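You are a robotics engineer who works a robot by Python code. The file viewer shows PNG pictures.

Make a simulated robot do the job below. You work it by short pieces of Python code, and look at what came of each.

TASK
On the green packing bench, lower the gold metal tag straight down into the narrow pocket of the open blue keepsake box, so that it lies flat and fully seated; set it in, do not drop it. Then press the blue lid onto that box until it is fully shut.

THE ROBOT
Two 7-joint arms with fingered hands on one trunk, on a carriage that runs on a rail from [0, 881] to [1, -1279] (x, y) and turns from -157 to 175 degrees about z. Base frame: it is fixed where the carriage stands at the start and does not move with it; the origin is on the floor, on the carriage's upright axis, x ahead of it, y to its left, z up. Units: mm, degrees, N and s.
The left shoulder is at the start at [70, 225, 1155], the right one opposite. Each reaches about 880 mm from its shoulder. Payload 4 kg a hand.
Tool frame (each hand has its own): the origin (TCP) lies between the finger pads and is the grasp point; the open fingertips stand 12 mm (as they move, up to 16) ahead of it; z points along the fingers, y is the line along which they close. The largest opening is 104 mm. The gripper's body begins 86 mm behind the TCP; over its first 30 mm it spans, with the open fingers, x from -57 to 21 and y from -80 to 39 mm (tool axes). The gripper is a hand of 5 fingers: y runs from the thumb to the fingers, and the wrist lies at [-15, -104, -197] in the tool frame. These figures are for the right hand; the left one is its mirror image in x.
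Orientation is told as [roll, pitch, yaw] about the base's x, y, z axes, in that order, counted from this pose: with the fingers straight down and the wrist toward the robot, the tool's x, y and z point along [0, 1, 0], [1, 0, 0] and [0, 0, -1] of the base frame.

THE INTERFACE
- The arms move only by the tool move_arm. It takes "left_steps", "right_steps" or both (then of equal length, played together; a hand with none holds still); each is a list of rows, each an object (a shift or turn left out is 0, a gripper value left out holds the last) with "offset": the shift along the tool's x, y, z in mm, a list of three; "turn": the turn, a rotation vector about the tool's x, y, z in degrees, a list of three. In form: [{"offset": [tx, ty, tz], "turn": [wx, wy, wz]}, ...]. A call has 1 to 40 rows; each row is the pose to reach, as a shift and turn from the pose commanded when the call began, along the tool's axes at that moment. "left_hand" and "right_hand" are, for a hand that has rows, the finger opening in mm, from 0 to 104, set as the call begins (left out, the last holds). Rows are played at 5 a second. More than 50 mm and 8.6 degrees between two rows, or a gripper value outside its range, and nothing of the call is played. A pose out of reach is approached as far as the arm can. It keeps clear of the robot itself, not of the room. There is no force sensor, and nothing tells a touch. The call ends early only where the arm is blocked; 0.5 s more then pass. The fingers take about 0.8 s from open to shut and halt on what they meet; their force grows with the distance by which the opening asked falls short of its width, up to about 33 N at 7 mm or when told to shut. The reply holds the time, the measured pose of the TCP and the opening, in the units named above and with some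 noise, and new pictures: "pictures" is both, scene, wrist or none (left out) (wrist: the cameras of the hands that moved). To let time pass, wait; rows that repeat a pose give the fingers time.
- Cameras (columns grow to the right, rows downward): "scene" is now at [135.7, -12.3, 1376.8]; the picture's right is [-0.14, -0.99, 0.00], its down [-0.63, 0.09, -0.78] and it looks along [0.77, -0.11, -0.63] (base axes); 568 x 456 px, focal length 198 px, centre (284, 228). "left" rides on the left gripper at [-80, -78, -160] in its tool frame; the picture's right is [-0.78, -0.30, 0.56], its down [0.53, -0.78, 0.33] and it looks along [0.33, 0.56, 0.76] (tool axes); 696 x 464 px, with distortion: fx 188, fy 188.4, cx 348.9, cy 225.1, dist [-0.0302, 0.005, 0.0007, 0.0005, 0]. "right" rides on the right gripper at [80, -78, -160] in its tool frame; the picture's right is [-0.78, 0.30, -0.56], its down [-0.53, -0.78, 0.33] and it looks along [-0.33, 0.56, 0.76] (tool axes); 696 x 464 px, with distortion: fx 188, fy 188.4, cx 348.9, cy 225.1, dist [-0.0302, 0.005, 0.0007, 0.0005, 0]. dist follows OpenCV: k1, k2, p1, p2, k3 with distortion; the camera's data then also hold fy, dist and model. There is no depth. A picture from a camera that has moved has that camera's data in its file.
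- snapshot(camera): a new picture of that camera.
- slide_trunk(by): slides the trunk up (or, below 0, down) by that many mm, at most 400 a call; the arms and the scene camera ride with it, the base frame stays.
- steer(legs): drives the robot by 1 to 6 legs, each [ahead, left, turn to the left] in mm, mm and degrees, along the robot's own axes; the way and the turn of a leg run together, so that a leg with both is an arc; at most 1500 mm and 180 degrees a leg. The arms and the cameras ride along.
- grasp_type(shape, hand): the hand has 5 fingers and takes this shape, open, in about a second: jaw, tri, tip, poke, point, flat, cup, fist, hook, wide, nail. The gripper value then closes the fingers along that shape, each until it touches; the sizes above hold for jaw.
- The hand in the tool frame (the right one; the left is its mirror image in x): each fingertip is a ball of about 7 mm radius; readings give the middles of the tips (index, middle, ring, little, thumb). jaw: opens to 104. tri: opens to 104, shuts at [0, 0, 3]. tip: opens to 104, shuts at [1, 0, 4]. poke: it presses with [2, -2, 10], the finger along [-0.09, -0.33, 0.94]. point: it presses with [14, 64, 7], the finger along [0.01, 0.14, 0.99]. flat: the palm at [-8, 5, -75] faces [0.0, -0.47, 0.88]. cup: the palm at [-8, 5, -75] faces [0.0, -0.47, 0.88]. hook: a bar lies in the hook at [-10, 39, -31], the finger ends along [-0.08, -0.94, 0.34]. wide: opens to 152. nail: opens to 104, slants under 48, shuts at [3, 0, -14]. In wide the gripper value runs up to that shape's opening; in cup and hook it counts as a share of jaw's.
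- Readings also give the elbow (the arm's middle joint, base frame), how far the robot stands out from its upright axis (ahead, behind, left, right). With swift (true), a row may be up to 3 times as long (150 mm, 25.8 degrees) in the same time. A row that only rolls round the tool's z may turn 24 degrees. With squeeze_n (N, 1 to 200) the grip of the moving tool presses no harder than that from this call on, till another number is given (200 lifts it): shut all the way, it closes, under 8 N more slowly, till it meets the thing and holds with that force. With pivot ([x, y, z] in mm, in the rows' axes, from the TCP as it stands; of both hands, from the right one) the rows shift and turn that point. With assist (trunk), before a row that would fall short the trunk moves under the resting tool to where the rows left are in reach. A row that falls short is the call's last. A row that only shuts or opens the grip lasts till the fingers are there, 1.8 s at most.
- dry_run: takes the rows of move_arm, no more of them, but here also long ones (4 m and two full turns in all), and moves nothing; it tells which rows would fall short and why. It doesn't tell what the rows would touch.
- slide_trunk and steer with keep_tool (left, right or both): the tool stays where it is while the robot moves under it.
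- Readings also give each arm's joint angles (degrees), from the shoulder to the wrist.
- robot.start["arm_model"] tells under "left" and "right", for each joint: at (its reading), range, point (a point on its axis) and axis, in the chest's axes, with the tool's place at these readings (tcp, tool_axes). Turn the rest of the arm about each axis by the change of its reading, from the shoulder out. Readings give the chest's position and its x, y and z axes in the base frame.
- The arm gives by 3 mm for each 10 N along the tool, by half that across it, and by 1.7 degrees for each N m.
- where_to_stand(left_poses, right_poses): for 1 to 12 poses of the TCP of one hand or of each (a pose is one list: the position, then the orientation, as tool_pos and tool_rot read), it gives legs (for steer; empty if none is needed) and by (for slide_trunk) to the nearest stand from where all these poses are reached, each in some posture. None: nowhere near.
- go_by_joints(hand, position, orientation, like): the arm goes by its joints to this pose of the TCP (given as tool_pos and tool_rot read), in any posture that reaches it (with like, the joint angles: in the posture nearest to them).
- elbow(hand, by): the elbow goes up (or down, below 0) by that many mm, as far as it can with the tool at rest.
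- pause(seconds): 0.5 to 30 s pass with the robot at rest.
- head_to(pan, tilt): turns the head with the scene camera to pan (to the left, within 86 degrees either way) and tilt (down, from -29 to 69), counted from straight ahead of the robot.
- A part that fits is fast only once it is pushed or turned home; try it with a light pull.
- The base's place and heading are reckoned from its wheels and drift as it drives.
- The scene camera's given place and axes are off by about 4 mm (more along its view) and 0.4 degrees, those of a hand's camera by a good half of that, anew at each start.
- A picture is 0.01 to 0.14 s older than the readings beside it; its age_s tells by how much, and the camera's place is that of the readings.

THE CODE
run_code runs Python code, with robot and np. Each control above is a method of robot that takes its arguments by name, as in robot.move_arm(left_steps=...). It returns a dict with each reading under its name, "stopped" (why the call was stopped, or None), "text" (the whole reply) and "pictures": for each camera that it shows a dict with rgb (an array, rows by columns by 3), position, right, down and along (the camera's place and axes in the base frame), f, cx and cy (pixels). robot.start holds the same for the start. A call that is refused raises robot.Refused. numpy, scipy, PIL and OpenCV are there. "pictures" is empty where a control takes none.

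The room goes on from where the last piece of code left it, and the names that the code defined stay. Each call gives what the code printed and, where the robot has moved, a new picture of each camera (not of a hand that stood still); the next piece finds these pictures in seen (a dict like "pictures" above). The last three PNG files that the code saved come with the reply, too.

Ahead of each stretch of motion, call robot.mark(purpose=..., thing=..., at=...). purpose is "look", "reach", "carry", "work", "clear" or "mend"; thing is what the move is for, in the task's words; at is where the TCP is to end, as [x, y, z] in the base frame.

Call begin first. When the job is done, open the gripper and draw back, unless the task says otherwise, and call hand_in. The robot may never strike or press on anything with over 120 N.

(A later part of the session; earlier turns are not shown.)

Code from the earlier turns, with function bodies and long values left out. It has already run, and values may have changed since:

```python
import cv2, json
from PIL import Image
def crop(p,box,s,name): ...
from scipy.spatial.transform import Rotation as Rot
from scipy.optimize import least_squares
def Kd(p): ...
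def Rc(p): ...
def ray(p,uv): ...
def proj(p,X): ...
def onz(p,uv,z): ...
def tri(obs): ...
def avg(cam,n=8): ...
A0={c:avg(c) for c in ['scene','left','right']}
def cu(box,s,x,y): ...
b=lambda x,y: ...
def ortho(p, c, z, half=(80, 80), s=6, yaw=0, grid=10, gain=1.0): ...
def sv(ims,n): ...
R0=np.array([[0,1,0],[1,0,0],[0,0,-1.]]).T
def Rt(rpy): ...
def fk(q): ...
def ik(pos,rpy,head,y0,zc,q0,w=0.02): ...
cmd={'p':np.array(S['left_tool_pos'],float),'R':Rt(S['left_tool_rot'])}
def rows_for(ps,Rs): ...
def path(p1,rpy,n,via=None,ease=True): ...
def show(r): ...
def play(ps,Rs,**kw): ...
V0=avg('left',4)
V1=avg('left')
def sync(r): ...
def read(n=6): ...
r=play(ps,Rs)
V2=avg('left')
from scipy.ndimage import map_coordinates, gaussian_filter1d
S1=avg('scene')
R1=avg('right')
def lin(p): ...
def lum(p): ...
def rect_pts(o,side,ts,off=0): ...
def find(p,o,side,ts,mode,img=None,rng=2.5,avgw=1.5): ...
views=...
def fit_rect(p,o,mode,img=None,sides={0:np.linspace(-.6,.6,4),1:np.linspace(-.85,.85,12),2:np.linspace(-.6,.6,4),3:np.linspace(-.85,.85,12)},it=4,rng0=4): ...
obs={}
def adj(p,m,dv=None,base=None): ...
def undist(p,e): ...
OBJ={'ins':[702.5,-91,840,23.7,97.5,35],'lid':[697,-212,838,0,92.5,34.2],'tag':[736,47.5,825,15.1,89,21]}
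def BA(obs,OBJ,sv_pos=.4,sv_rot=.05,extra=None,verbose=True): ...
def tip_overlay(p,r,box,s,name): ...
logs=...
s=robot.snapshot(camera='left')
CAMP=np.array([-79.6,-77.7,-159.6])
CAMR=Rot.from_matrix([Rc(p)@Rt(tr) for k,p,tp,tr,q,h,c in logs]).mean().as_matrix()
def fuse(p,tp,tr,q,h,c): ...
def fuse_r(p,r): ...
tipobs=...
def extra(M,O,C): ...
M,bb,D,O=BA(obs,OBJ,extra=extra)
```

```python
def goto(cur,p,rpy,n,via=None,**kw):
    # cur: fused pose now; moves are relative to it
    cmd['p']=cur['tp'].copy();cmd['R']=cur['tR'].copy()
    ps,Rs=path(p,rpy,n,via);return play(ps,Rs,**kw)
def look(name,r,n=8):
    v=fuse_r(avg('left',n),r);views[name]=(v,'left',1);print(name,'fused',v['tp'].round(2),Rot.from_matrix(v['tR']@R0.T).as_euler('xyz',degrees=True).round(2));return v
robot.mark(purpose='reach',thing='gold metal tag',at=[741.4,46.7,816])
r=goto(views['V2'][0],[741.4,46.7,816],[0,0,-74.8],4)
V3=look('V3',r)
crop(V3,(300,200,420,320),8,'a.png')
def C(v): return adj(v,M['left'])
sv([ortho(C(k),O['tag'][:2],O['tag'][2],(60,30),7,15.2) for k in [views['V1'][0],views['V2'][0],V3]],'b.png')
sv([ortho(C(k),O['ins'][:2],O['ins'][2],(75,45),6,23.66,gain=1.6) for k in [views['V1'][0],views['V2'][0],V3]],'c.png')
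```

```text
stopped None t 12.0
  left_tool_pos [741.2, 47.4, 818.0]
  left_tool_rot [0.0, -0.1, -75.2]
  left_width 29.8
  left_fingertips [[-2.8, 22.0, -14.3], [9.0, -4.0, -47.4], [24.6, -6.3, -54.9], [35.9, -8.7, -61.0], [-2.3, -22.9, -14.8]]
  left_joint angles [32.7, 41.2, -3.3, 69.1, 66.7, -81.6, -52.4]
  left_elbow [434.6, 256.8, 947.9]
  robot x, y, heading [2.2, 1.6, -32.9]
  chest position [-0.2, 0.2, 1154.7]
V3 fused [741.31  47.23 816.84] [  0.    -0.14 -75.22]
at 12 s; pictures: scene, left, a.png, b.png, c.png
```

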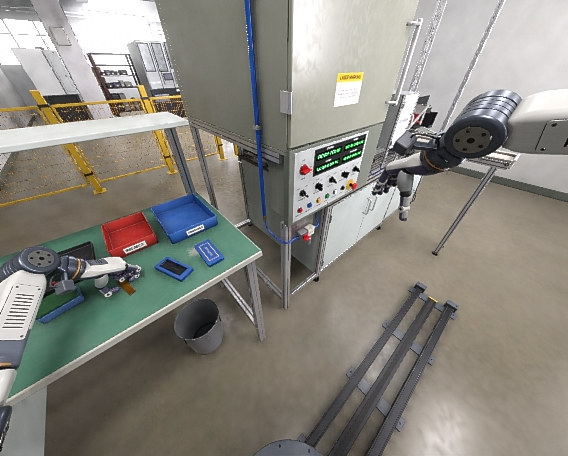

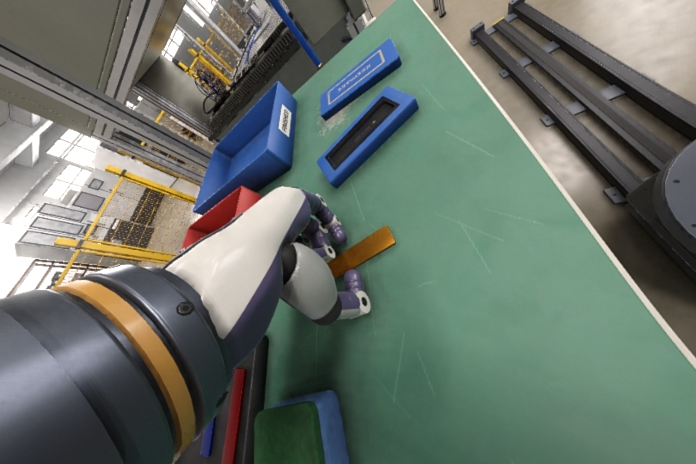

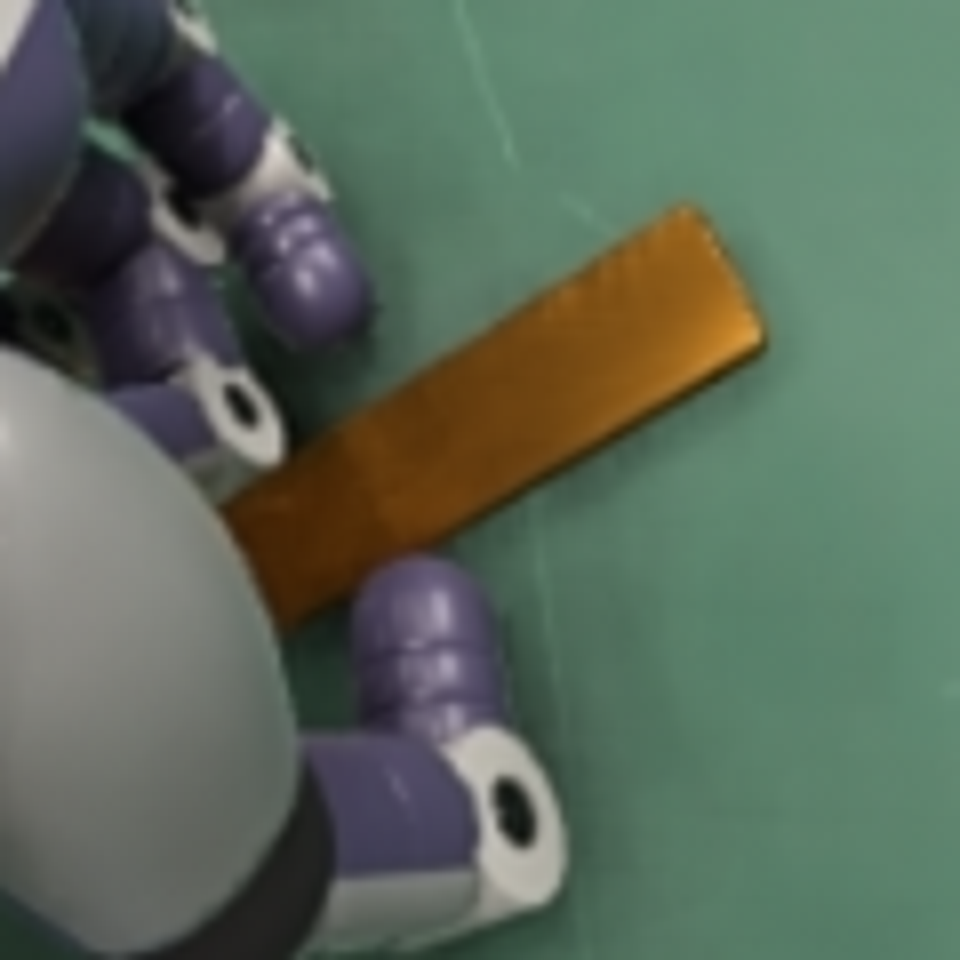

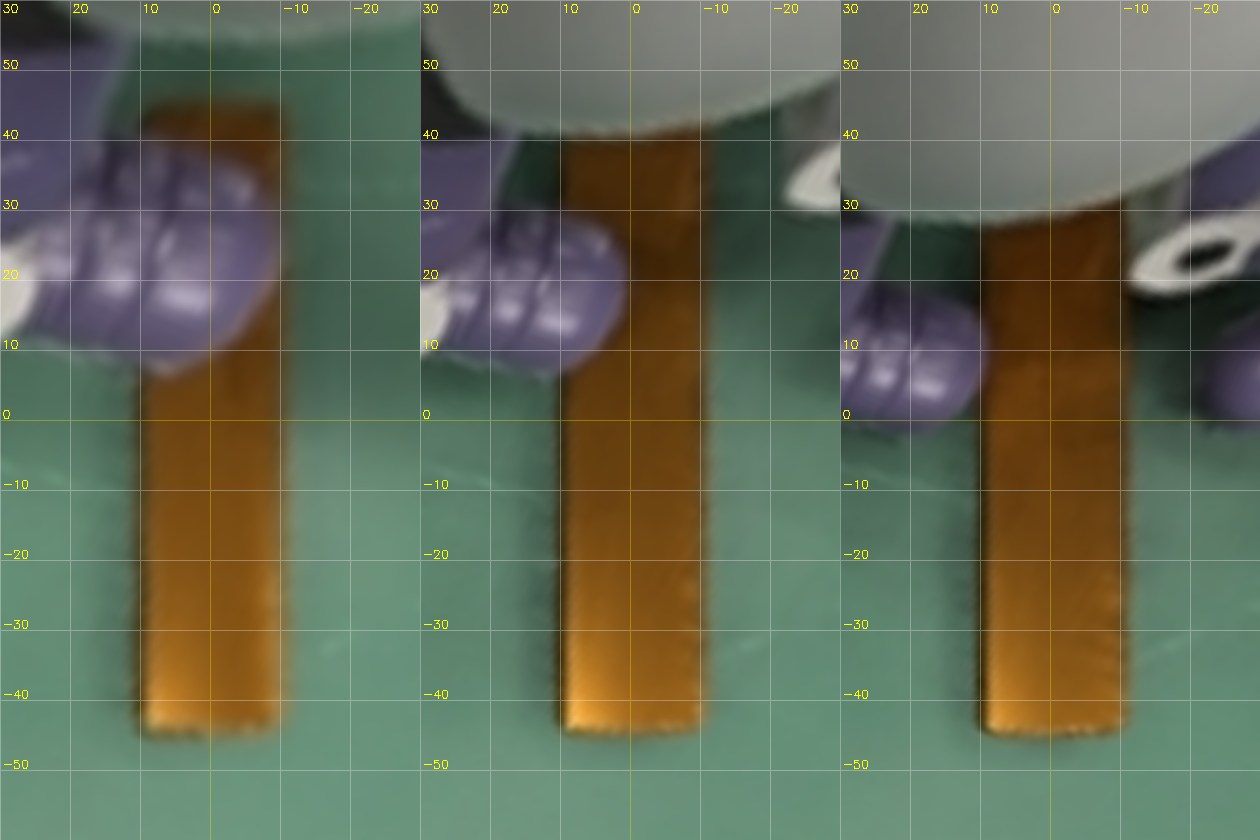

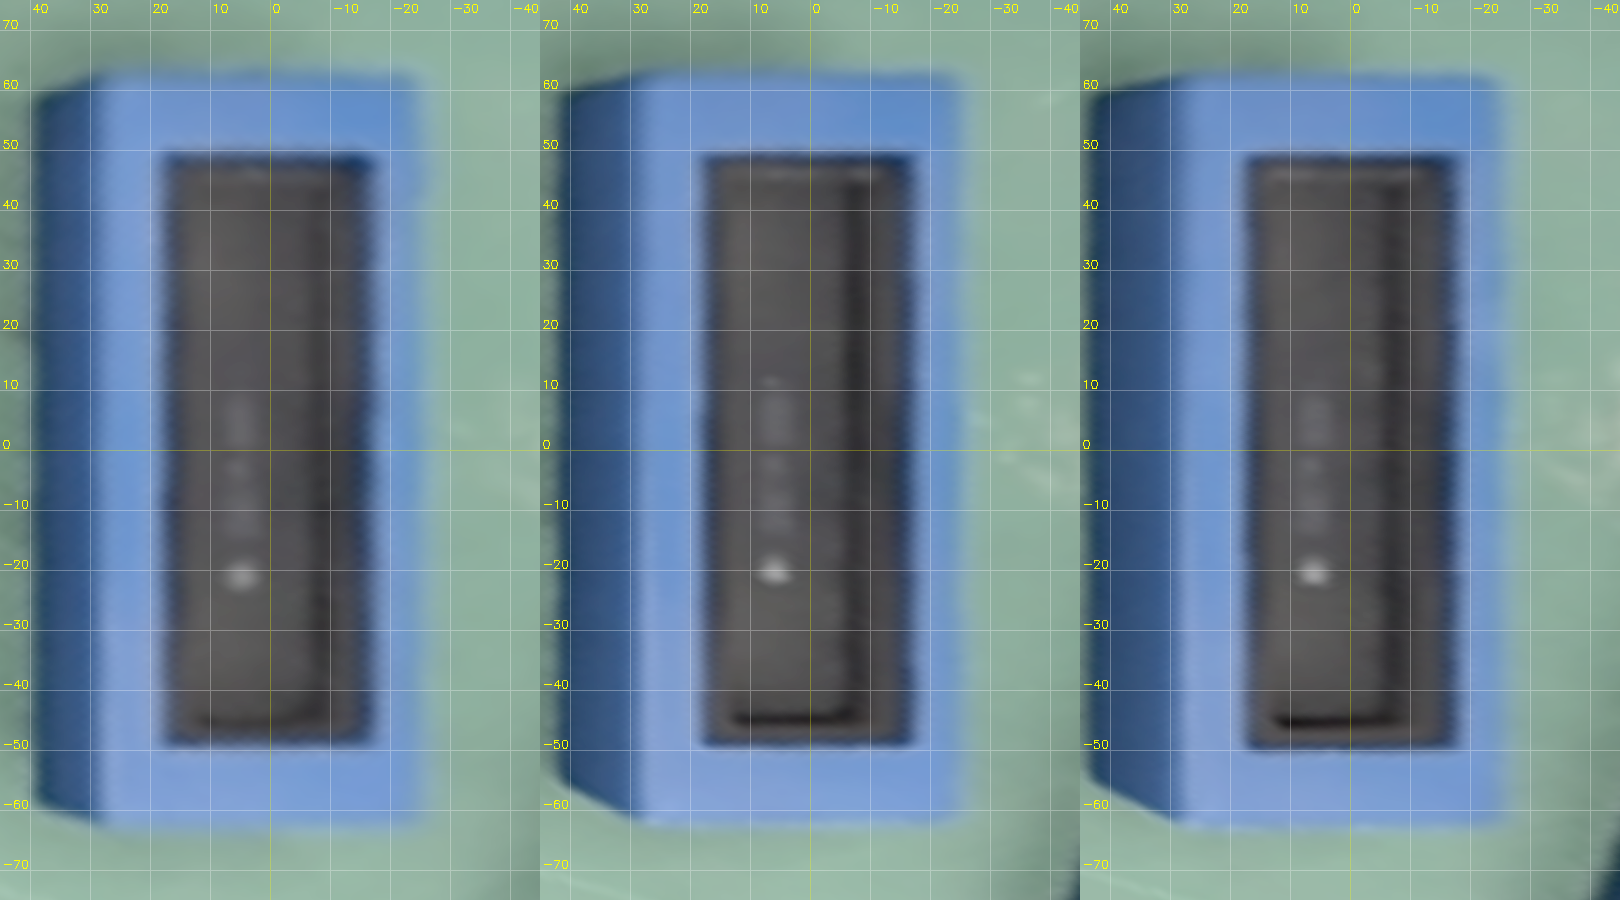

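```python
def addobs(k,names=('ins','lid'),sides=None):
    v=views[k][0];c=adj(v,M['left'])
    for n in names:
        kw={} if not sides or n not in sides else {'sides':sides[n]}
        o,E,sd=fit_rect(c,O[n],{'ins':'up','lid':'ridge','tag':'up'}[n],lin(v)[...,1] if n=='tag' else None,rng0=2,**kw);obs[k,n]=E;print(k,n,o.round(2),round(sd,2))
addobs('V3',('ins','lid','tag'),{'tag':{1:np.linspace(-.7,-.1,8),2:np.linspace(-.6,.3,4),3:np.linspace(-.7,0,8)}})
M,bb,D,O=BA(obs,OBJ,extra=extra)
```

```text
V3 ins [704.96 -94.63 833.87  23.63  99.63  35.85] 0.09
V3 lid [ 700.05 -220.2   830.69   -0.06   94.89   34.89] 0.11
V3 tag [738.82  46.1  818.49  15.44  91.06  21.84] 0.16
cost 39.41948260985161 base [-0.62  0.17 -0.04]
left [ 1.27  1.08  4.17  0.1  -0.01 -0.03] [0.45 0.59 1.14 0.11 0.08 0.09]
right [ 0.73  0.09  1.38  0.08 -0.1   0.07] [1.32 1.16 1.55 0.13 0.14 0.1 ]
scene [-0.81  0.67 14.47 -0.04  0.02 -0.17] [2.45 2.4  2.64 0.19 0.18 0.15]
L0 [ 0.04  0.25 -0.17  0.03  0.01 -0.  ]
R0 [-0.   -0.07  0.04 -0.   -0.01  0.  ]
S0 [-0.01  0.11 -0.01  0.    0.02 -0.01]
V0 [-0.05 -0.3  -0.05 -0.01 -0.01 -0.01]
V1 [-0.08 -0.08  0.12 -0.01  0.    0.  ]
V2 [-0.07  0.1   0.25 -0.02 -0.    0.  ]
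S1 [-0.02 -0.1  -0.02 -0.   -0.02  0.  ]
R1 [ 0.04  0.   -0.04  0.01 -0.    0.01]
V3 [ 0.17  0.07 -0.1   0.01  0.01  0.01]
ins [705.03 -94.06 834.16  23.66  99.19  35.72] [0.73 0.83 1.29 0.2  0.35 0.19]
lid [ 700.19 -219.23  830.98    0.13   94.76   34.88] [0.83 1.13 1.35 0.22 0.32 0.21]
tag [738.73  46.47 818.98  15.34  90.88  21.48] [0.86 0.61 1.49 0.45 0.54 0.25]
at 12 s; pictures: none, as the robot has not moved
```

```python
robot.mark(purpose='reach',thing='gold metal tag',at=[741.3,46.7,809])
r=goto(V3,[741.3,46.7,809.0],[0,0,-74.8],3)
V4=look('V4',r)
crop(V4,(300,200,420,320),8,'a.png')
addobs('V4',('ins','lid','tag'),{'tag':{1:np.linspace(-.7,-.2,8),2:np.linspace(-.6,.3,4),3:np.linspace(-.7,0,8)}})
```

```text
stopped None t 13.1
  left_tool_pos [741.4, 47.1, 812.6]
  left_tool_rot [-0.2, 0.0, -74.6]
  left_width 30.5
  left_fingertips [[-2.5, 22.1, -14.3], [9.0, -4.0, -47.4], [24.6, -6.3, -54.9], [35.9, -8.7, -61.0], [-2.3, -22.9, -14.8]]
  left_joint angles [32.6, 40.9, -3.5, 68.6, 66.3, -81.1, -52.1]
  left_elbow [431.6, 253.8, 947.1]
  robot x, y, heading [2.2, 1.6, -32.9]
  chest position [-0.7, 0.4, 1154.9]
V4 fused [740.89  46.68 812.03] [ -0.2    0.07 -74.62]
V4 ins [704.64 -94.08 834.16  23.7   99.27  35.75] 0.09
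V4 lid [ 699.76 -219.28  830.98    0.03   94.47   34.82] 0.08
V4 tag [738.65  46.14 818.98  15.13  90.88  21.73] 0.14
at 13 s; pictures: scene, left, a.png
```

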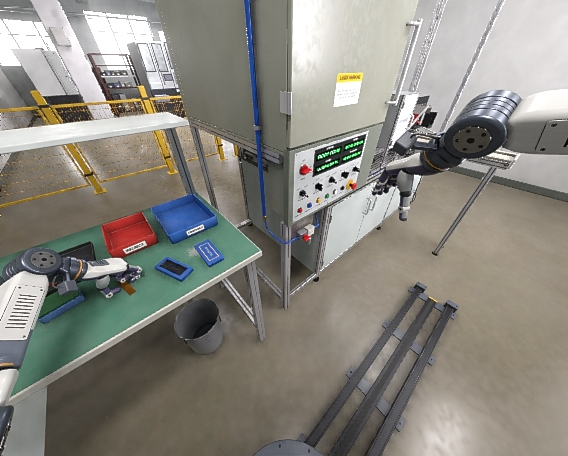

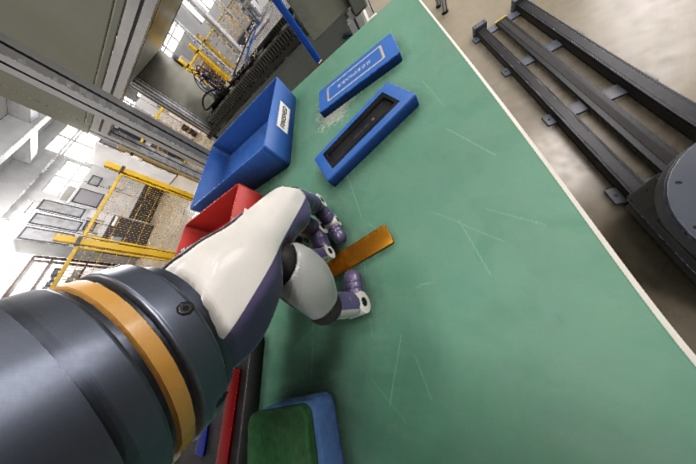

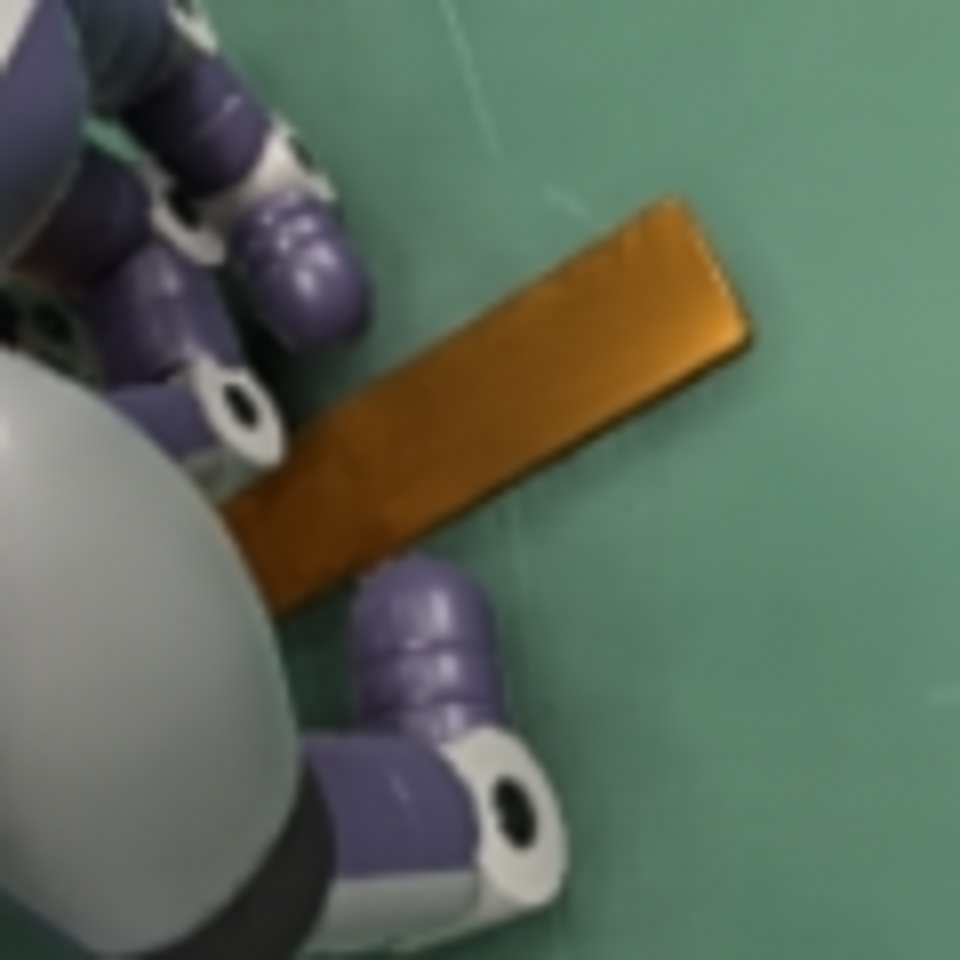

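```python
robot.mark(purpose='reach',thing='gold metal tag',at=[741,46.7,812])
r=robot.move_arm(left_steps=[{'offset':[0,0,-1.6]}]*6,left_hand=0,squeeze_n=5);show(r)
V5=look('V5',r)
crop(V5,(300,200,420,320),8,'a.png')
```

```text
stopped None t 14.8
  left_tool_pos [741.2, 47.1, 813.1]
  left_tool_rot [-0.2, 0.1, -74.6]
  left_width 14.0
  left_fingertips [[-4.1, 12.5, -13.0], [9.1, -3.1, -50.1], [25.0, -6.5, -57.8], [35.4, -8.2, -64.0], [-3.7, -19.0, -15.2]]
  left_joint angles [32.7, 41.0, -3.5, 68.7, 66.3, -81.3, -51.9]
  left_elbow [431.6, 253.8, 947.1]
  robot x, y, heading [2.2, 1.7, -32.9]
  chest position [-0.5, 0.8, 1154.9]
V5 fused [741.11  47.7  813.23] [ -0.25   0.14 -74.56]
at 15 s; pictures: scene, left, a.png
```

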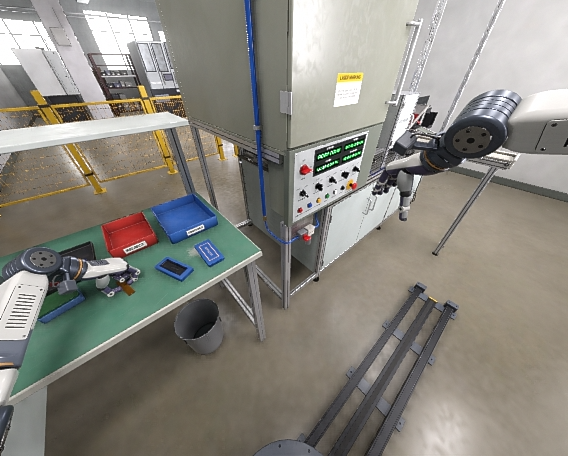

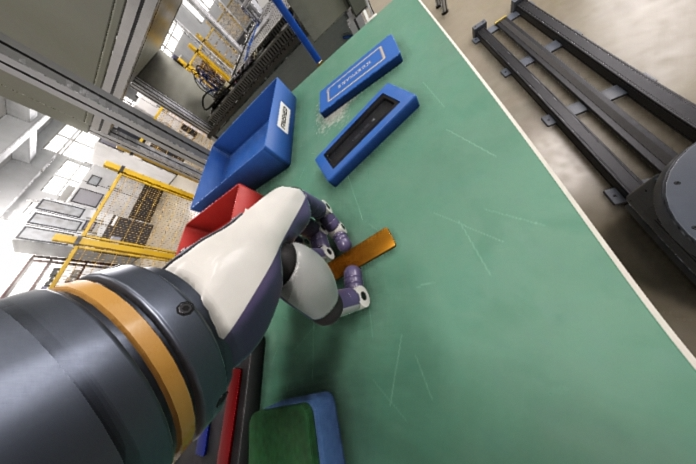

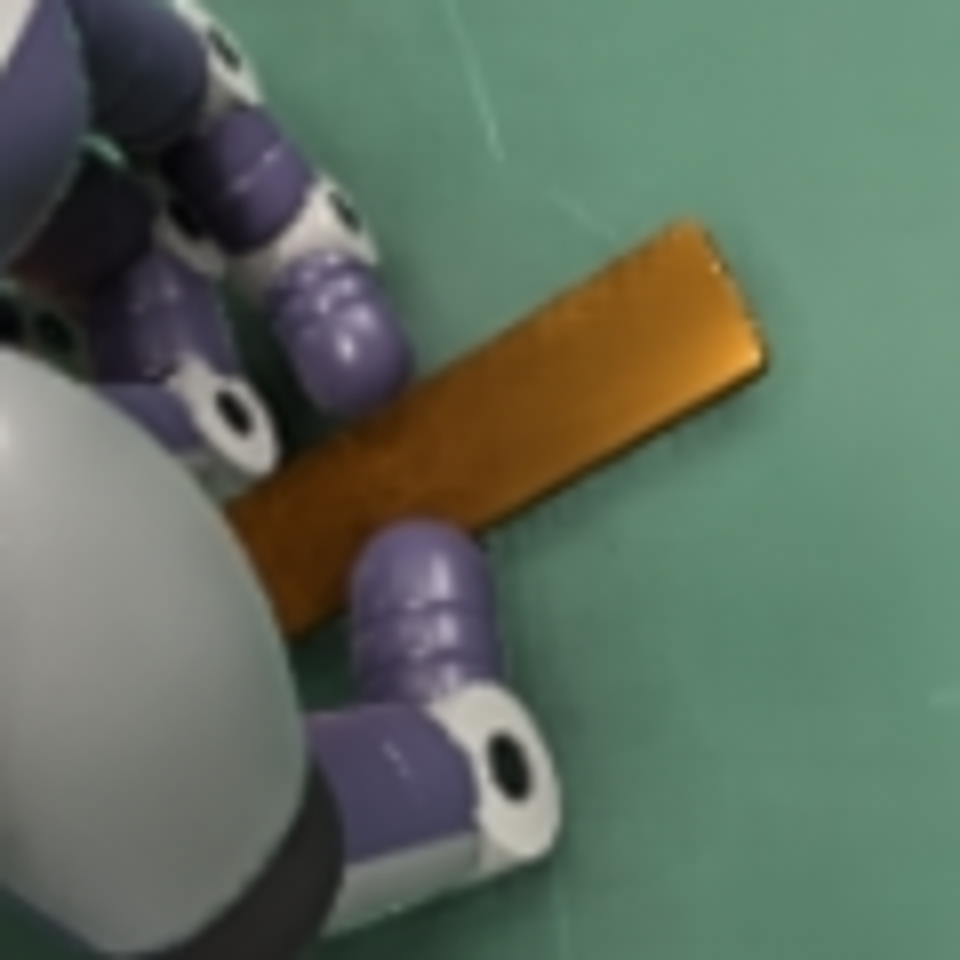

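```python
robot.mark(purpose='carry',thing='gold metal tag',at=[741,47,851])
r=robot.move_arm(left_steps=[{'offset':[0,0,-8*i]} for i in range(1,6)]);show(r)
V6=look('V6',r)
crop(V6,(300,200,420,320),8,'a.png')
```

```text
stopped None t 16.3
  left_tool_pos [741.0, 47.2, 851.9]
  left_tool_rot [-0.2, 0.3, -74.7]
  left_width 13.6
  left_fingertips [[-4.1, 12.5, -13.0], [8.6, -2.2, -57.5], [25.4, -6.3, -64.4], [37.2, -6.1, -69.5], [-3.2, -17.6, -14.4]]
  left_joint angles [35.0, 42.5, -3.5, 71.7, 66.8, -85.0, -48.5]
  left_elbow [440.9, 257.5, 961.4]
  robot x, y, heading [2.2, 1.6, -32.9]
  chest position [-1.3, -0.0, 1155.5]
V6 fused [740.93  46.62 851.3 ] [ -0.23   0.31 -74.66]
at 16 s; pictures: scene, left, a.png
```

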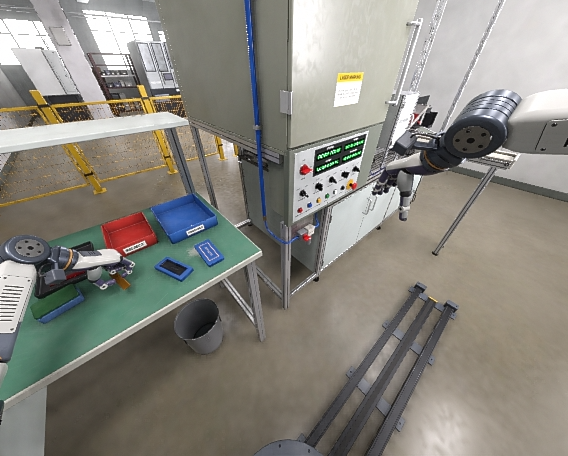

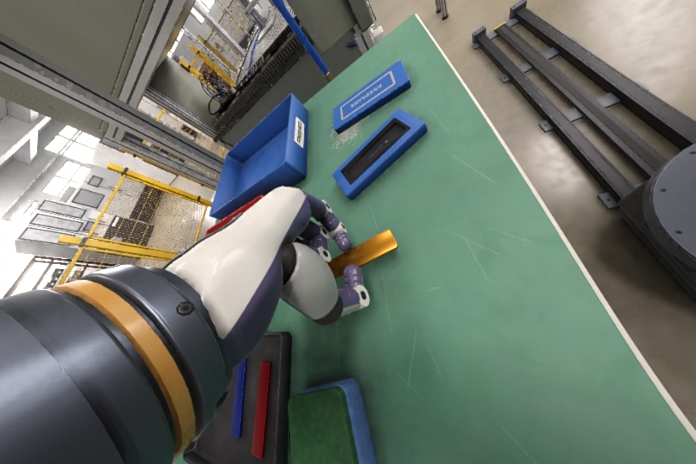

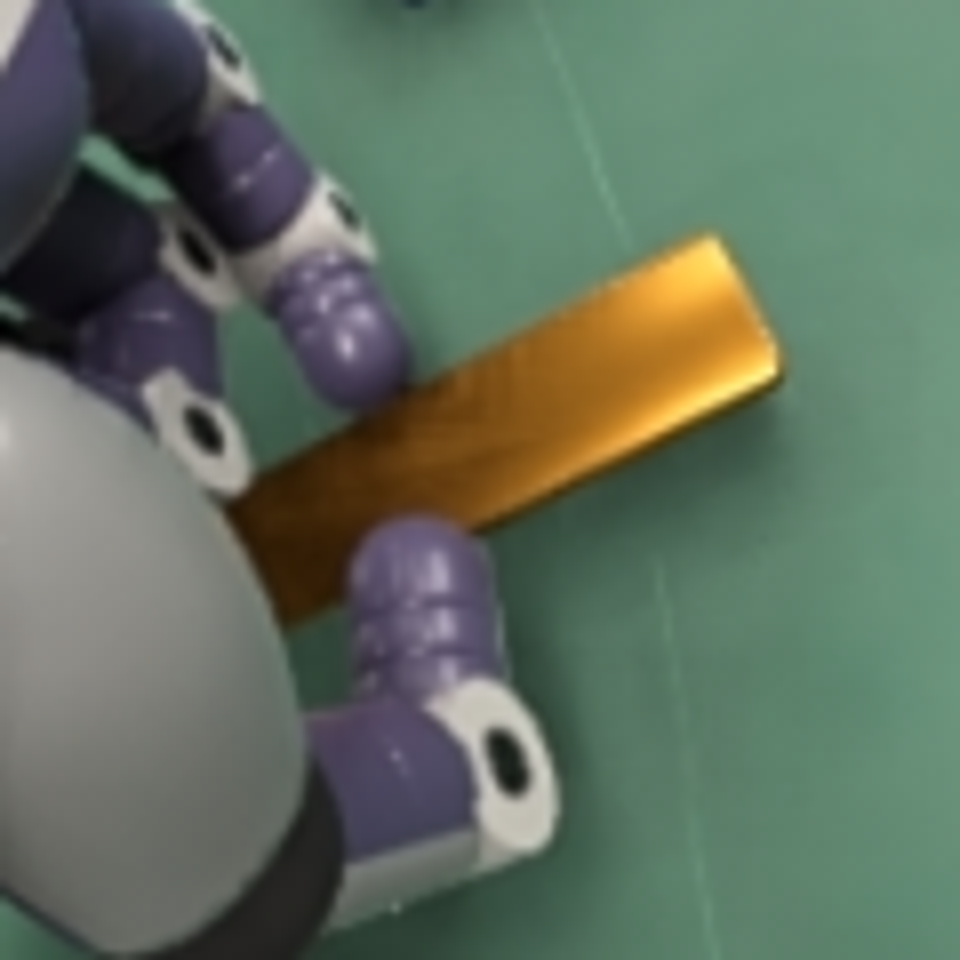

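```python
addobs('V5');addobs('V6')
M,bb,D,O=BA(obs,OBJ,extra=extra)
def CC(k): return adj(views[k][0],M['left'],D.get(k))
# camera in a 'hand' frame: axes = (tool x, -tool y, -tool z), so z is up
F=np.diag([1,-1,-1.])
def handcam(v):
    o=dict(v);o['position']=F@CAMP;o['right'],o['down'],o['along']=CAMR@F;return adj(o,M['left'])
zt=O['tag'][2]-(V4['tp'][2]+D['V4'][2]);print('tag top in hand z',zt)
sv([ortho(handcam(v),(-3,0),zt,(55,25),9,0,grid=5) for v in [V4,V5,V6]],'a.png')
S6=avg('scene');crop(S6,(95,250,155,305),16,'b.png')
```

```text
V5 ins [705.02 -93.25 834.16  23.76  99.3   35.81] 0.1
V5 lid [ 700.35 -218.41  830.98    0.09   94.72   34.9 ] 0.12
V6 ins [704.95 -94.29 834.16  23.74  99.47  35.64] 0.08
V6 lid [ 700.16 -219.73  830.98   -0.03   94.77   34.97] 0.08
cost 45.3005498349232 base [-0.68  0.15 -0.03]
left [ 1.25  1.08  4.22  0.1  -0.02 -0.03] [0.44 0.57 1.13 0.11 0.07 0.09]
right [ 0.8   0.12  1.33  0.08 -0.1   0.07] [1.3  1.14 1.53 0.13 0.14 0.1 ]
scene [-0.79  0.7  14.39 -0.04  0.02 -0.17] [2.44 2.4  2.63 0.19 0.18 0.15]
L0 [ 0.04  0.25 -0.17  0.03  0.01 -0.  ]
R0 [-0.   -0.07  0.05 -0.   -0.01  0.  ]
S0 [-0.01  0.11 -0.01  0.    0.02 -0.01]
V0 [-0.05 -0.3  -0.04 -0.01 -0.01 -0.01]
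V1 [-0.12 -0.05  0.12 -0.01  0.    0.  ]
V2 [-0.12  0.13  0.25 -0.02 -0.    0.  ]
S1 [-0.03 -0.1  -0.02 -0.   -0.02  0.  ]
R1 [ 0.03  0.   -0.05  0.01 -0.    0.01]
V3 [ 0.12  0.1  -0.1   0.01  0.    0.01]
V4 [0.15 0.22 0.05 0.01 0.02 0.02]
V5 [-0.07 -0.43  0.09 -0.02 -0.01 -0.01]
V6 [ 0.05  0.06 -0.15  0.01 -0.   -0.01]
ins [704.98 -94.   834.1   23.69  99.26  35.73] [0.68 0.75 1.21 0.17 0.32 0.17]
lid [ 700.16 -219.21  830.91    0.15   94.72   34.88] [0.79 1.03 1.27 0.2  0.28 0.19]
tag [738.65  46.52 819.03  15.4   90.8   21.53] [0.79 0.58 1.39 0.43 0.51 0.22]
tag top in hand z 6.958719688791348
at 16 s; pictures: a.png, b.png
```

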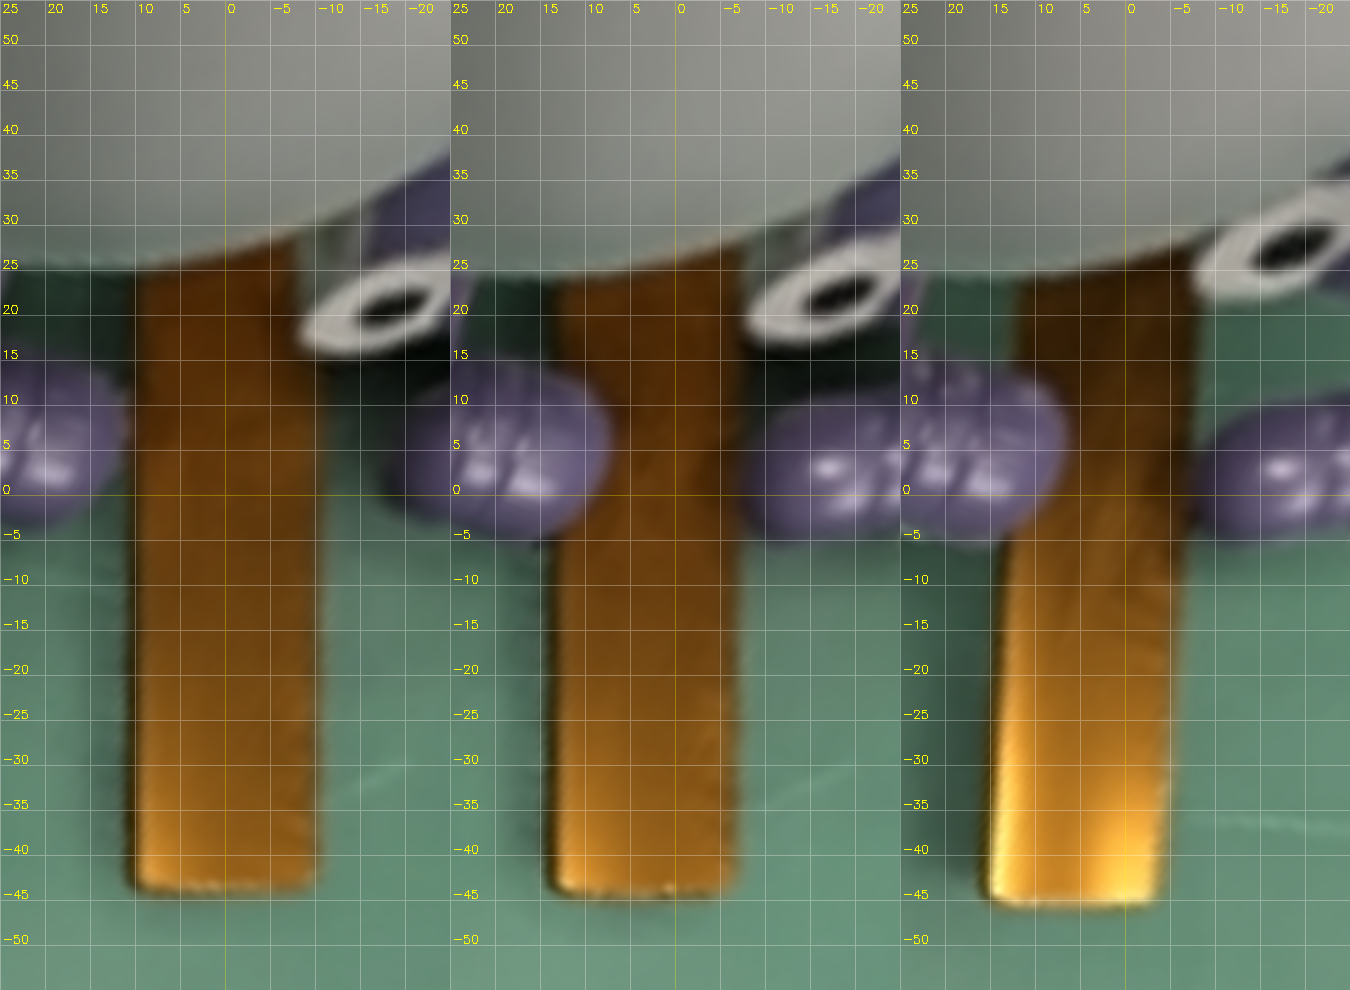

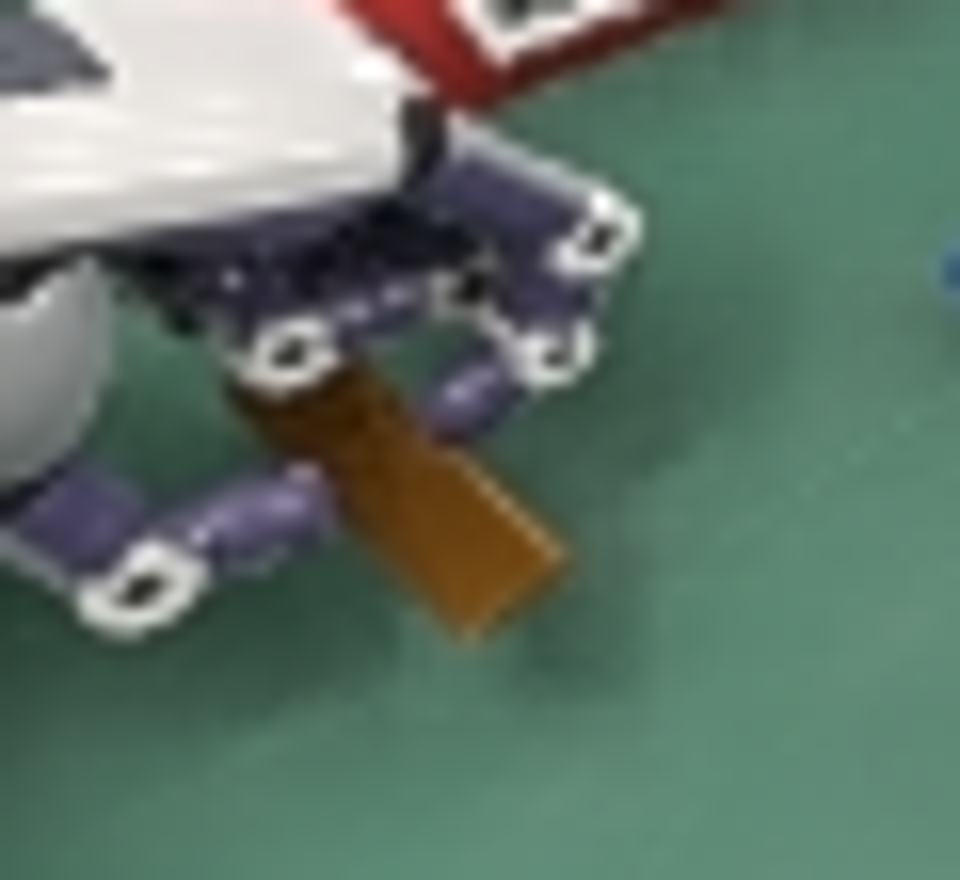

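```python
def chroma(p):
    a=lin(p);return (a[...,0]-a[...,1])/(a[...,0]+a[...,1]+10)
def prof_edges(v,o,sides,img,mode,rng=2.5):
    return {s:find(handcam(v),o,s,ts,mode,img,rng=rng) for s,ts in sides.items()}
TS={1:np.r_[np.linspace(-.9,-.2,16),np.linspace(.36,.45,3)],3:np.r_[np.linspace(-.9,-.22,16),np.linspace(.3,.42,3)],2:np.linspace(-.65,.65,7)}
for nm,v,o in [('V4',V4,[-2,0,zt,0,90.8,21.5]),('V5',V5,[-2.5,3.2,zt,0,90.8,21.5]),('V6',V6,[-3,3.2,zt,-3.6,90.8,21])]:
    for lab,img in [('R-G',lin(v)[...,0]-lin(v)[...,1]),('B',-lin(v)[...,2]),('R-B',lin(v)[...,0]-lin(v)[...,2])]:
        E=prof_edges(v,o,TS,img,'down');h=handcam(v);out=[]
        for s in (1,3,2):
            X=np.array([onz(h,uv,zt) for uv in E[s]])
            if s!=2:
                k=np.polyfit(X[:,0],X[:,1],1);out.append('s%d y(-40)=%.2f y(0)=%.2f ang %.2f sd %.2f'%(s,np.polyval(k,-40),k[1],np.degrees(k[0]),np.std(np.polyval(k,X[:,0])-X[:,1])))
            else:
                k=np.polyfit(X[:,1],X[:,0],1);out.append('end x=%.2f ang %.2f'%(X[:,0].mean(),-np.degrees(k[0])))
        print(nm,lab,' | '.join(out))
```

```text
V4 R-G s1 y(-40)=10.33 y(0)=10.02 ang -0.44 sd 0.07 | s3 y(-40)=-10.81 y(0)=-9.55 ang 1.81 sd 0.51 | end x=-47.18 ang 0.52
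V4 B s1 y(-40)=11.07 y(0)=11.00 ang -0.11 sd 0.12 | s3 y(-40)=-10.68 y(0)=-10.17 ang 0.73 sd 0.66 | end x=-46.89 ang 3.06
V4 R-B s1 y(-40)=10.07 y(0)=9.90 ang -0.24 sd 0.06 | s3 y(-40)=-10.62 y(0)=-9.47 ang 1.65 sd 0.53 | end x=-47.09 ang 0.19
V5 R-G s1 y(-40)=13.67 y(0)=13.25 ang -0.61 sd 0.09 | s3 y(-40)=-6.91 y(0)=-6.94 ang -0.05 sd 0.13 | end x=-47.67 ang 0.26
V5 B s1 y(-40)=14.45 y(0)=14.24 ang -0.31 sd 0.09 | s3 y(-40)=-6.70 y(0)=-8.05 ang -1.94 sd 0.38 | end x=-47.99 ang 1.33
V5 R-B s1 y(-40)=13.42 y(0)=13.20 ang -0.32 sd 0.06 | s3 y(-40)=-6.75 y(0)=-6.91 ang -0.23 sd 0.10 | end x=-47.56 ang 0.01
V6 R-G s1 y(-40)=15.22 y(0)=13.00 ang -3.17 sd 0.11 | s3 y(-40)=-4.55 y(0)=-7.23 ang -3.84 sd 0.06 | end x=-48.71 ang -0.75
V6 B s1 y(-40)=16.25 y(0)=13.39 ang -4.10 sd 0.11 | s3 y(-40)=-4.67 y(0)=-7.16 ang -3.57 sd 0.57 | end x=-48.03 ang 3.90
V6 R-B s1 y(-40)=14.96 y(0)=13.01 ang -2.78 sd 0.12 | s3 y(-40)=-4.38 y(0)=-7.09 ang -3.88 sd 0.05 | end x=-48.55 ang -0.55
at 16 s; pictures: none, as the robot has not moved
```

```python
def RB(p): return lin(p)[...,0]-lin(p)[...,2]
def tagpts(P,side,ts,L=90.2,W=20.15):
    # P: x,y,z,roll,pitch,yaw in hand frame (z up)
    X,n,d=rect_pts([0,0,0,0,L,W],side,ts);R=Rot.from_euler('xyz',P[3:6],degrees=True).as_matrix()
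    return X@R.T+P[:3],R@n,R@d
def find3(p,X,n,d,img,mode='down',rng=2,avgw=1.0):
    out=[]
    for x in X:
        a=proj(p,x)[0];tn=proj(p,x+d)[0]-a;tn/=np.linalg.norm(tn);nn=np.array([-tn[1],tn[0]])
        if nn@(proj(p,x+n)[0]-a)<0: nn=-nn
        s=np.arange(-rng-1,rng+1.01,.05)
        Pp=a[None,None]+s[:,None,None]*nn+np.linspace(-avgw,avgw,7)[None,:,None]*tn
        pr=map_coordinates(img,[Pp[...,1],Pp[...,0]],order=3).mean(1)
        g=(-1 if mode=='down' else 1)*gaussian_filter1d(pr,8,order=1)[20:-20];i=np.argmax(g)
        if 0<i<len(g)-1: out.append(a+s[20+i]*nn)
    return np.array(out).reshape(-1,2)
def to_hand(c,tp,tR):
    H=tR@F;o=dict(c);o['position']=H.T@(c['position']-tp);o['right'],o['down'],o['along']=Rc(c)@H;return o
def true_pose(k):
    v=views[k][0];d=D[k];Rcam=Rot.from_rotvec(np.radians(d[3:])).as_matrix()@Rc(v);R=Rcam.T@CAMR
    return v['position']+d[:3]-R@CAMP,R
# scene camera local check on the box insert, and on the tag as it lay
for nm,s in [('S1',S1),('S6',S6)]:
    c=adj(s,M['scene']);o,E,sd=fit_rect(c,O['ins'],'up',rng0=2);print(nm,s['position'],'ins',o.round(2),round(sd,2))
o,E,sd=fit_rect(adj(S1,M['scene']),O['tag'],'down',RB(S1),rng0=2);print('S1 tag',o.round(2),sd)
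tp,tR=true_pose('V6');sc=to_hand(adj(S6,M['scene']),tp,tR)
def overlay(p,polys,box,s):
    im=np.array(Image.fromarray(p['rgb']).crop(box).resize(((box[2]-box[0])*s,(box[3]-box[1])*s),Image.BICUBIC))
    for X,col in polys:
        uv=((proj(p,X)-box[:2]+.5)*s).round().astype(np.int32);cv2.polylines(im,[uv],True,col,1,cv2.LINE_AA)
    return im
def corners(P,L=90.2,W=20.15):
    return np.array([[1,1,0],[1,-1,0],[-1,-1,0],[-1,1,0]])*[L/2,W/2,0]@Rot.from_euler('xyz',P[3:6],degrees=True).as_matrix().T+P[:3]
sv([overlay(sc,[(corners(np.array([-2.4,3,zt,0,t,0])),(255,255,0))],(104,268,136,298),20) for t in (0,-6,-10)],'a.png')
```

```text
S1 [ 107.4  -83.8 1377. ] ins [705.46 -93.23 834.1   23.5   99.55  35.32] 0.28
S6 [ 107.5  -83.8 1377. ] ins [705.34 -93.23 834.1   23.47  99.52  35.33] 0.23
S1 tag [739.45  47.31 819.03  15.48  88.95  19.84] 0.21464828025358548
at 16 s; pictures: a.png
```

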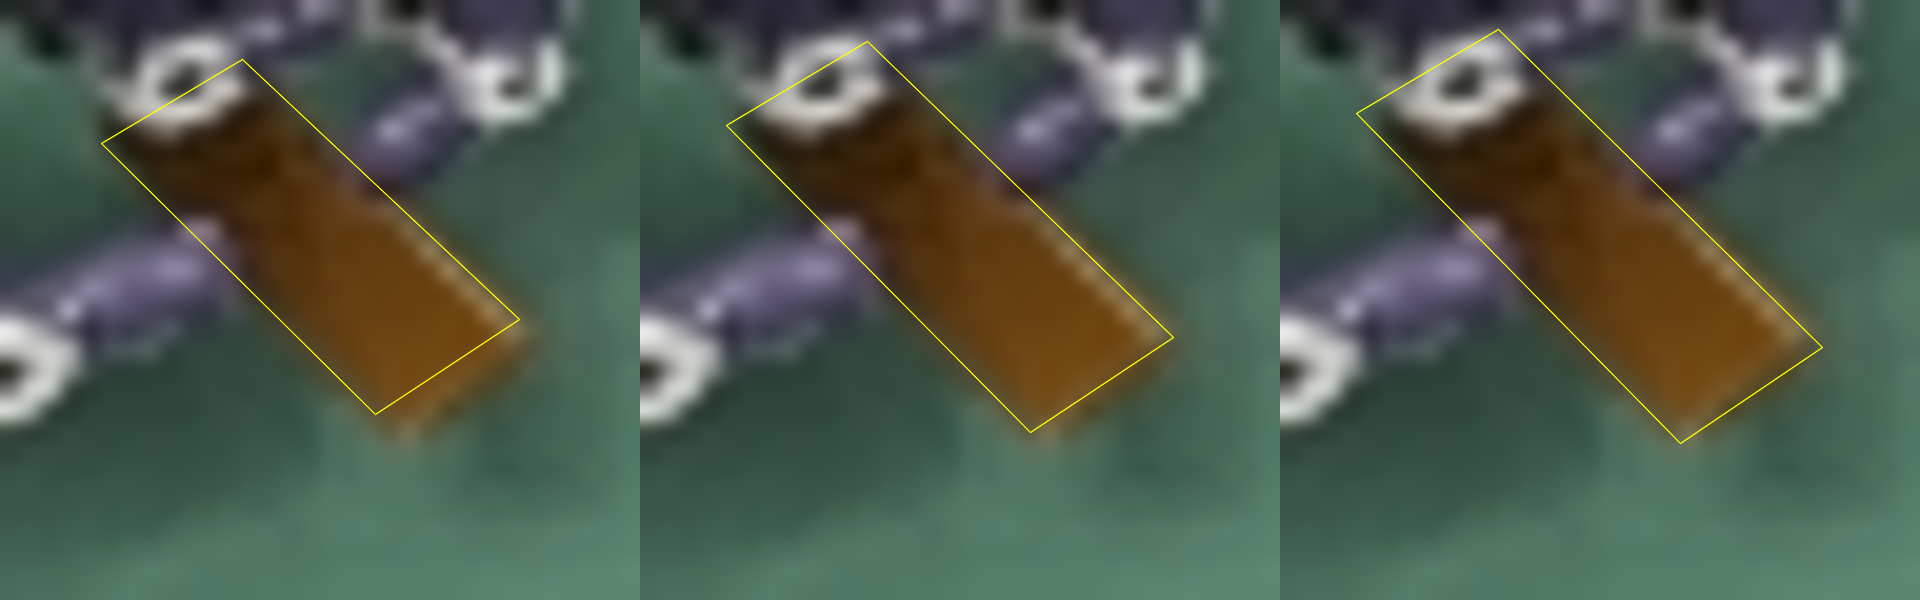

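```python
def scene_c(s):
    c=adj(s,M['scene']);c['position']=c['position']-[.5,.8,0];return c
def fit_tag(k,s,P0,use_scene=True,HS=None,verbose=True):
    v=views[k][0];h=handcam(v);P=np.array(P0,float);cams=[(h,RB(v),HS or TS,.12)]
    if use_scene:
        tp,tR=true_pose(k);cams.append((to_hand(scene_c(s),tp,tR),RB(s),{1:np.linspace(-.85,-.3,6),3:np.linspace(-.85,-.3,6),2:np.linspace(-.4,.4,3)},.2))
    for it in range(4):
        E=[{sd:undist(c,find3(c,*tagpts(P,sd,ts),img)) for sd,ts in T.items()} for c,img,T,sg in cams]
        def f(x):
            r=[]
            for (c,img,T,sg),e in zip(cams,E):
                R=Rc(c)
                for sd,u in e.items():
                    X,n,d=tagpts(x,sd,[0]);l=np.cross(R@(X[0]-c['position']),R@d);l/=np.hypot(l[0],l[1]);r.append(u@l*190/sg/np.sqrt(len(u)/2))
            return np.r_[np.concatenate(r),(x[2]-zt)/.7,x[3]/3,(x[0]+2.5)/1.0]
        q=least_squares(f,P,loss='soft_l1');P=q.x
    if verbose: print(k,'tag in hand',P.round(2),'sd',np.sqrt(np.diag(np.linalg.inv(q.jac.T@q.jac))).round(2),'cost',round(q.cost,2))
    return P,cams
P5,_=fit_tag('V5',None,[-2.5,3.2,zt,0,0,0],False)
P6h,_=fit_tag('V6',None,[-2.5,3,zt,0,-9,0],False)
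P6,cams=fit_tag('V6',S6,[-2.5,3,zt,0,-9,0])
sv([overlay(cams[1][0],[(corners(P6),(255,255,0))],(104,268,136,298),20),overlay(cams[0][0],[(corners(P6),(255,255,0))],(315,220,405,295),8)],'a.png')
```

```text
V5 tag in hand [-2.49  3.14  6.95  0.02  0.04 -0.33] sd [0.32 0.34 0.69 0.92 1.78 0.85] cost 1.86
V6 tag in hand [-2.68  3.09  6.91  0.88 -7.04 -0.03] sd [0.19 0.34 0.69 0.98 1.71 0.79] cost 1.54
V6 tag in hand [-2.37  2.57  5.83 -0.58 -9.13  0.91] sd [0.18 0.44 0.95 0.86 1.48 0.71] cost 3.96
at 16 s; pictures: a.png
```

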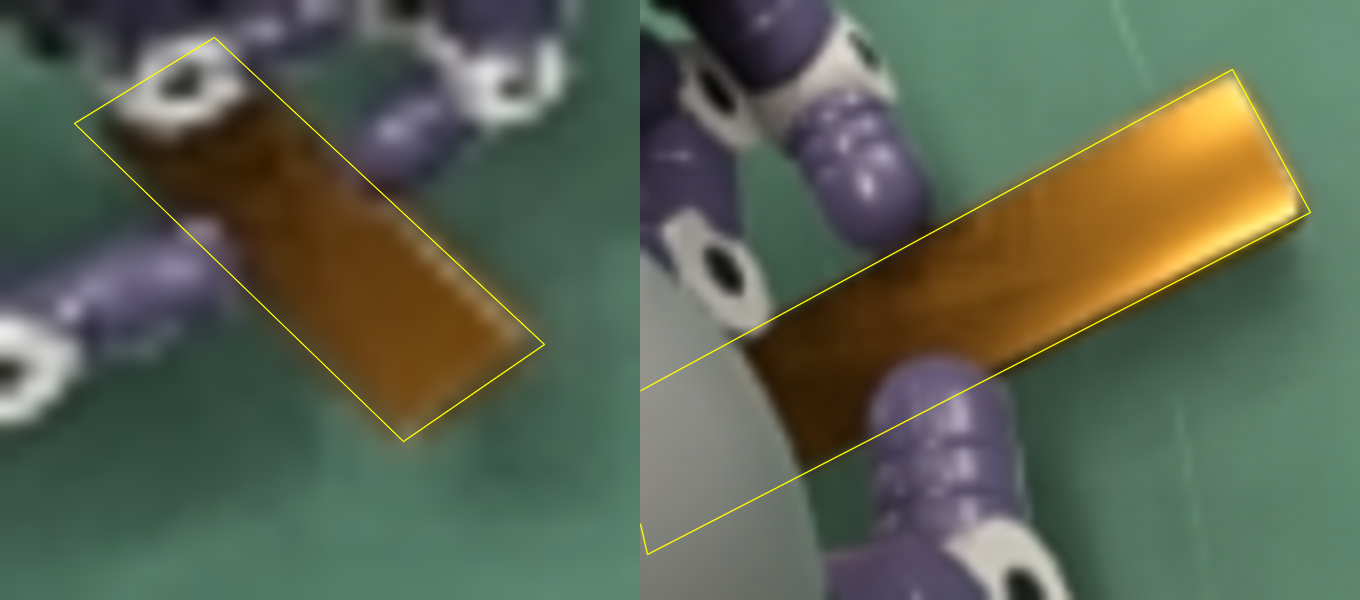

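```python
def pose_for(Pobj,c,yaw,pitch=0):
    Ro=Rot.from_euler('xyz',Pobj[3:6],degrees=True).as_matrix()
    H=Rot.from_euler('xyz',[0,pitch,yaw],degrees=True).as_matrix()@Ro.T
    return np.array(c)-H@Pobj[:3],H@F
def cur(k):
    tp,tR=true_pose(k);return {'tp':tp,'tR':tR}
Ptag=np.array([-2.5,2.8,6.3,0,-8.5,.6])
p,R=pose_for(Ptag,[O['ins'][0],O['ins'][1],O['ins'][2]+11],O['ins'][3]);print(p,Rot.from_matrix(R@R0.T).as_euler('xyz',degrees=True))
robot.mark(purpose='carry',thing='gold metal tag',at=p.round(1).tolist())
r=goto(cur('V6'),p,R,10,via=[[730,0,862],[p[0]+2,p[1]+6,860]])
V7=look('V7',r);S7=avg('scene')
crop(V7,(300,190,430,320),8,'a.png');crop(S7,(140,240,205,295),14,'b.png')
```

```text
[707.49572226 -95.9816242  838.49971261] [ -8.49954075  -0.08868406 -66.89944857]
stopped None t 18.7
  left_tool_pos [706.8, -94.3, 837.7]
  left_tool_rot [-8.2, -0.3, -67.1]
  left_width 13.6
  left_fingertips [[-4.1, 12.5, -13.0], [8.6, -2.2, -57.5], [25.1, -5.1, -63.7], [37.2, -6.1, -69.5], [-1.8, -18.5, -14.0]]
  left_joint angles [40.0, 29.8, -11.2, 72.6, 57.6, -81.0, -28.5]
  left_elbow [442.0, 175.8, 939.6]
  robot x, y, heading [2.2, 1.6, -32.9]
  chest position [-1.3, -0.0, 1155.6]
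V7 fused [706.69 -95.56 837.9 ] [ -8.11  -0.31 -67.12]
at 19 s; pictures: scene, left, a.png, b.png
```

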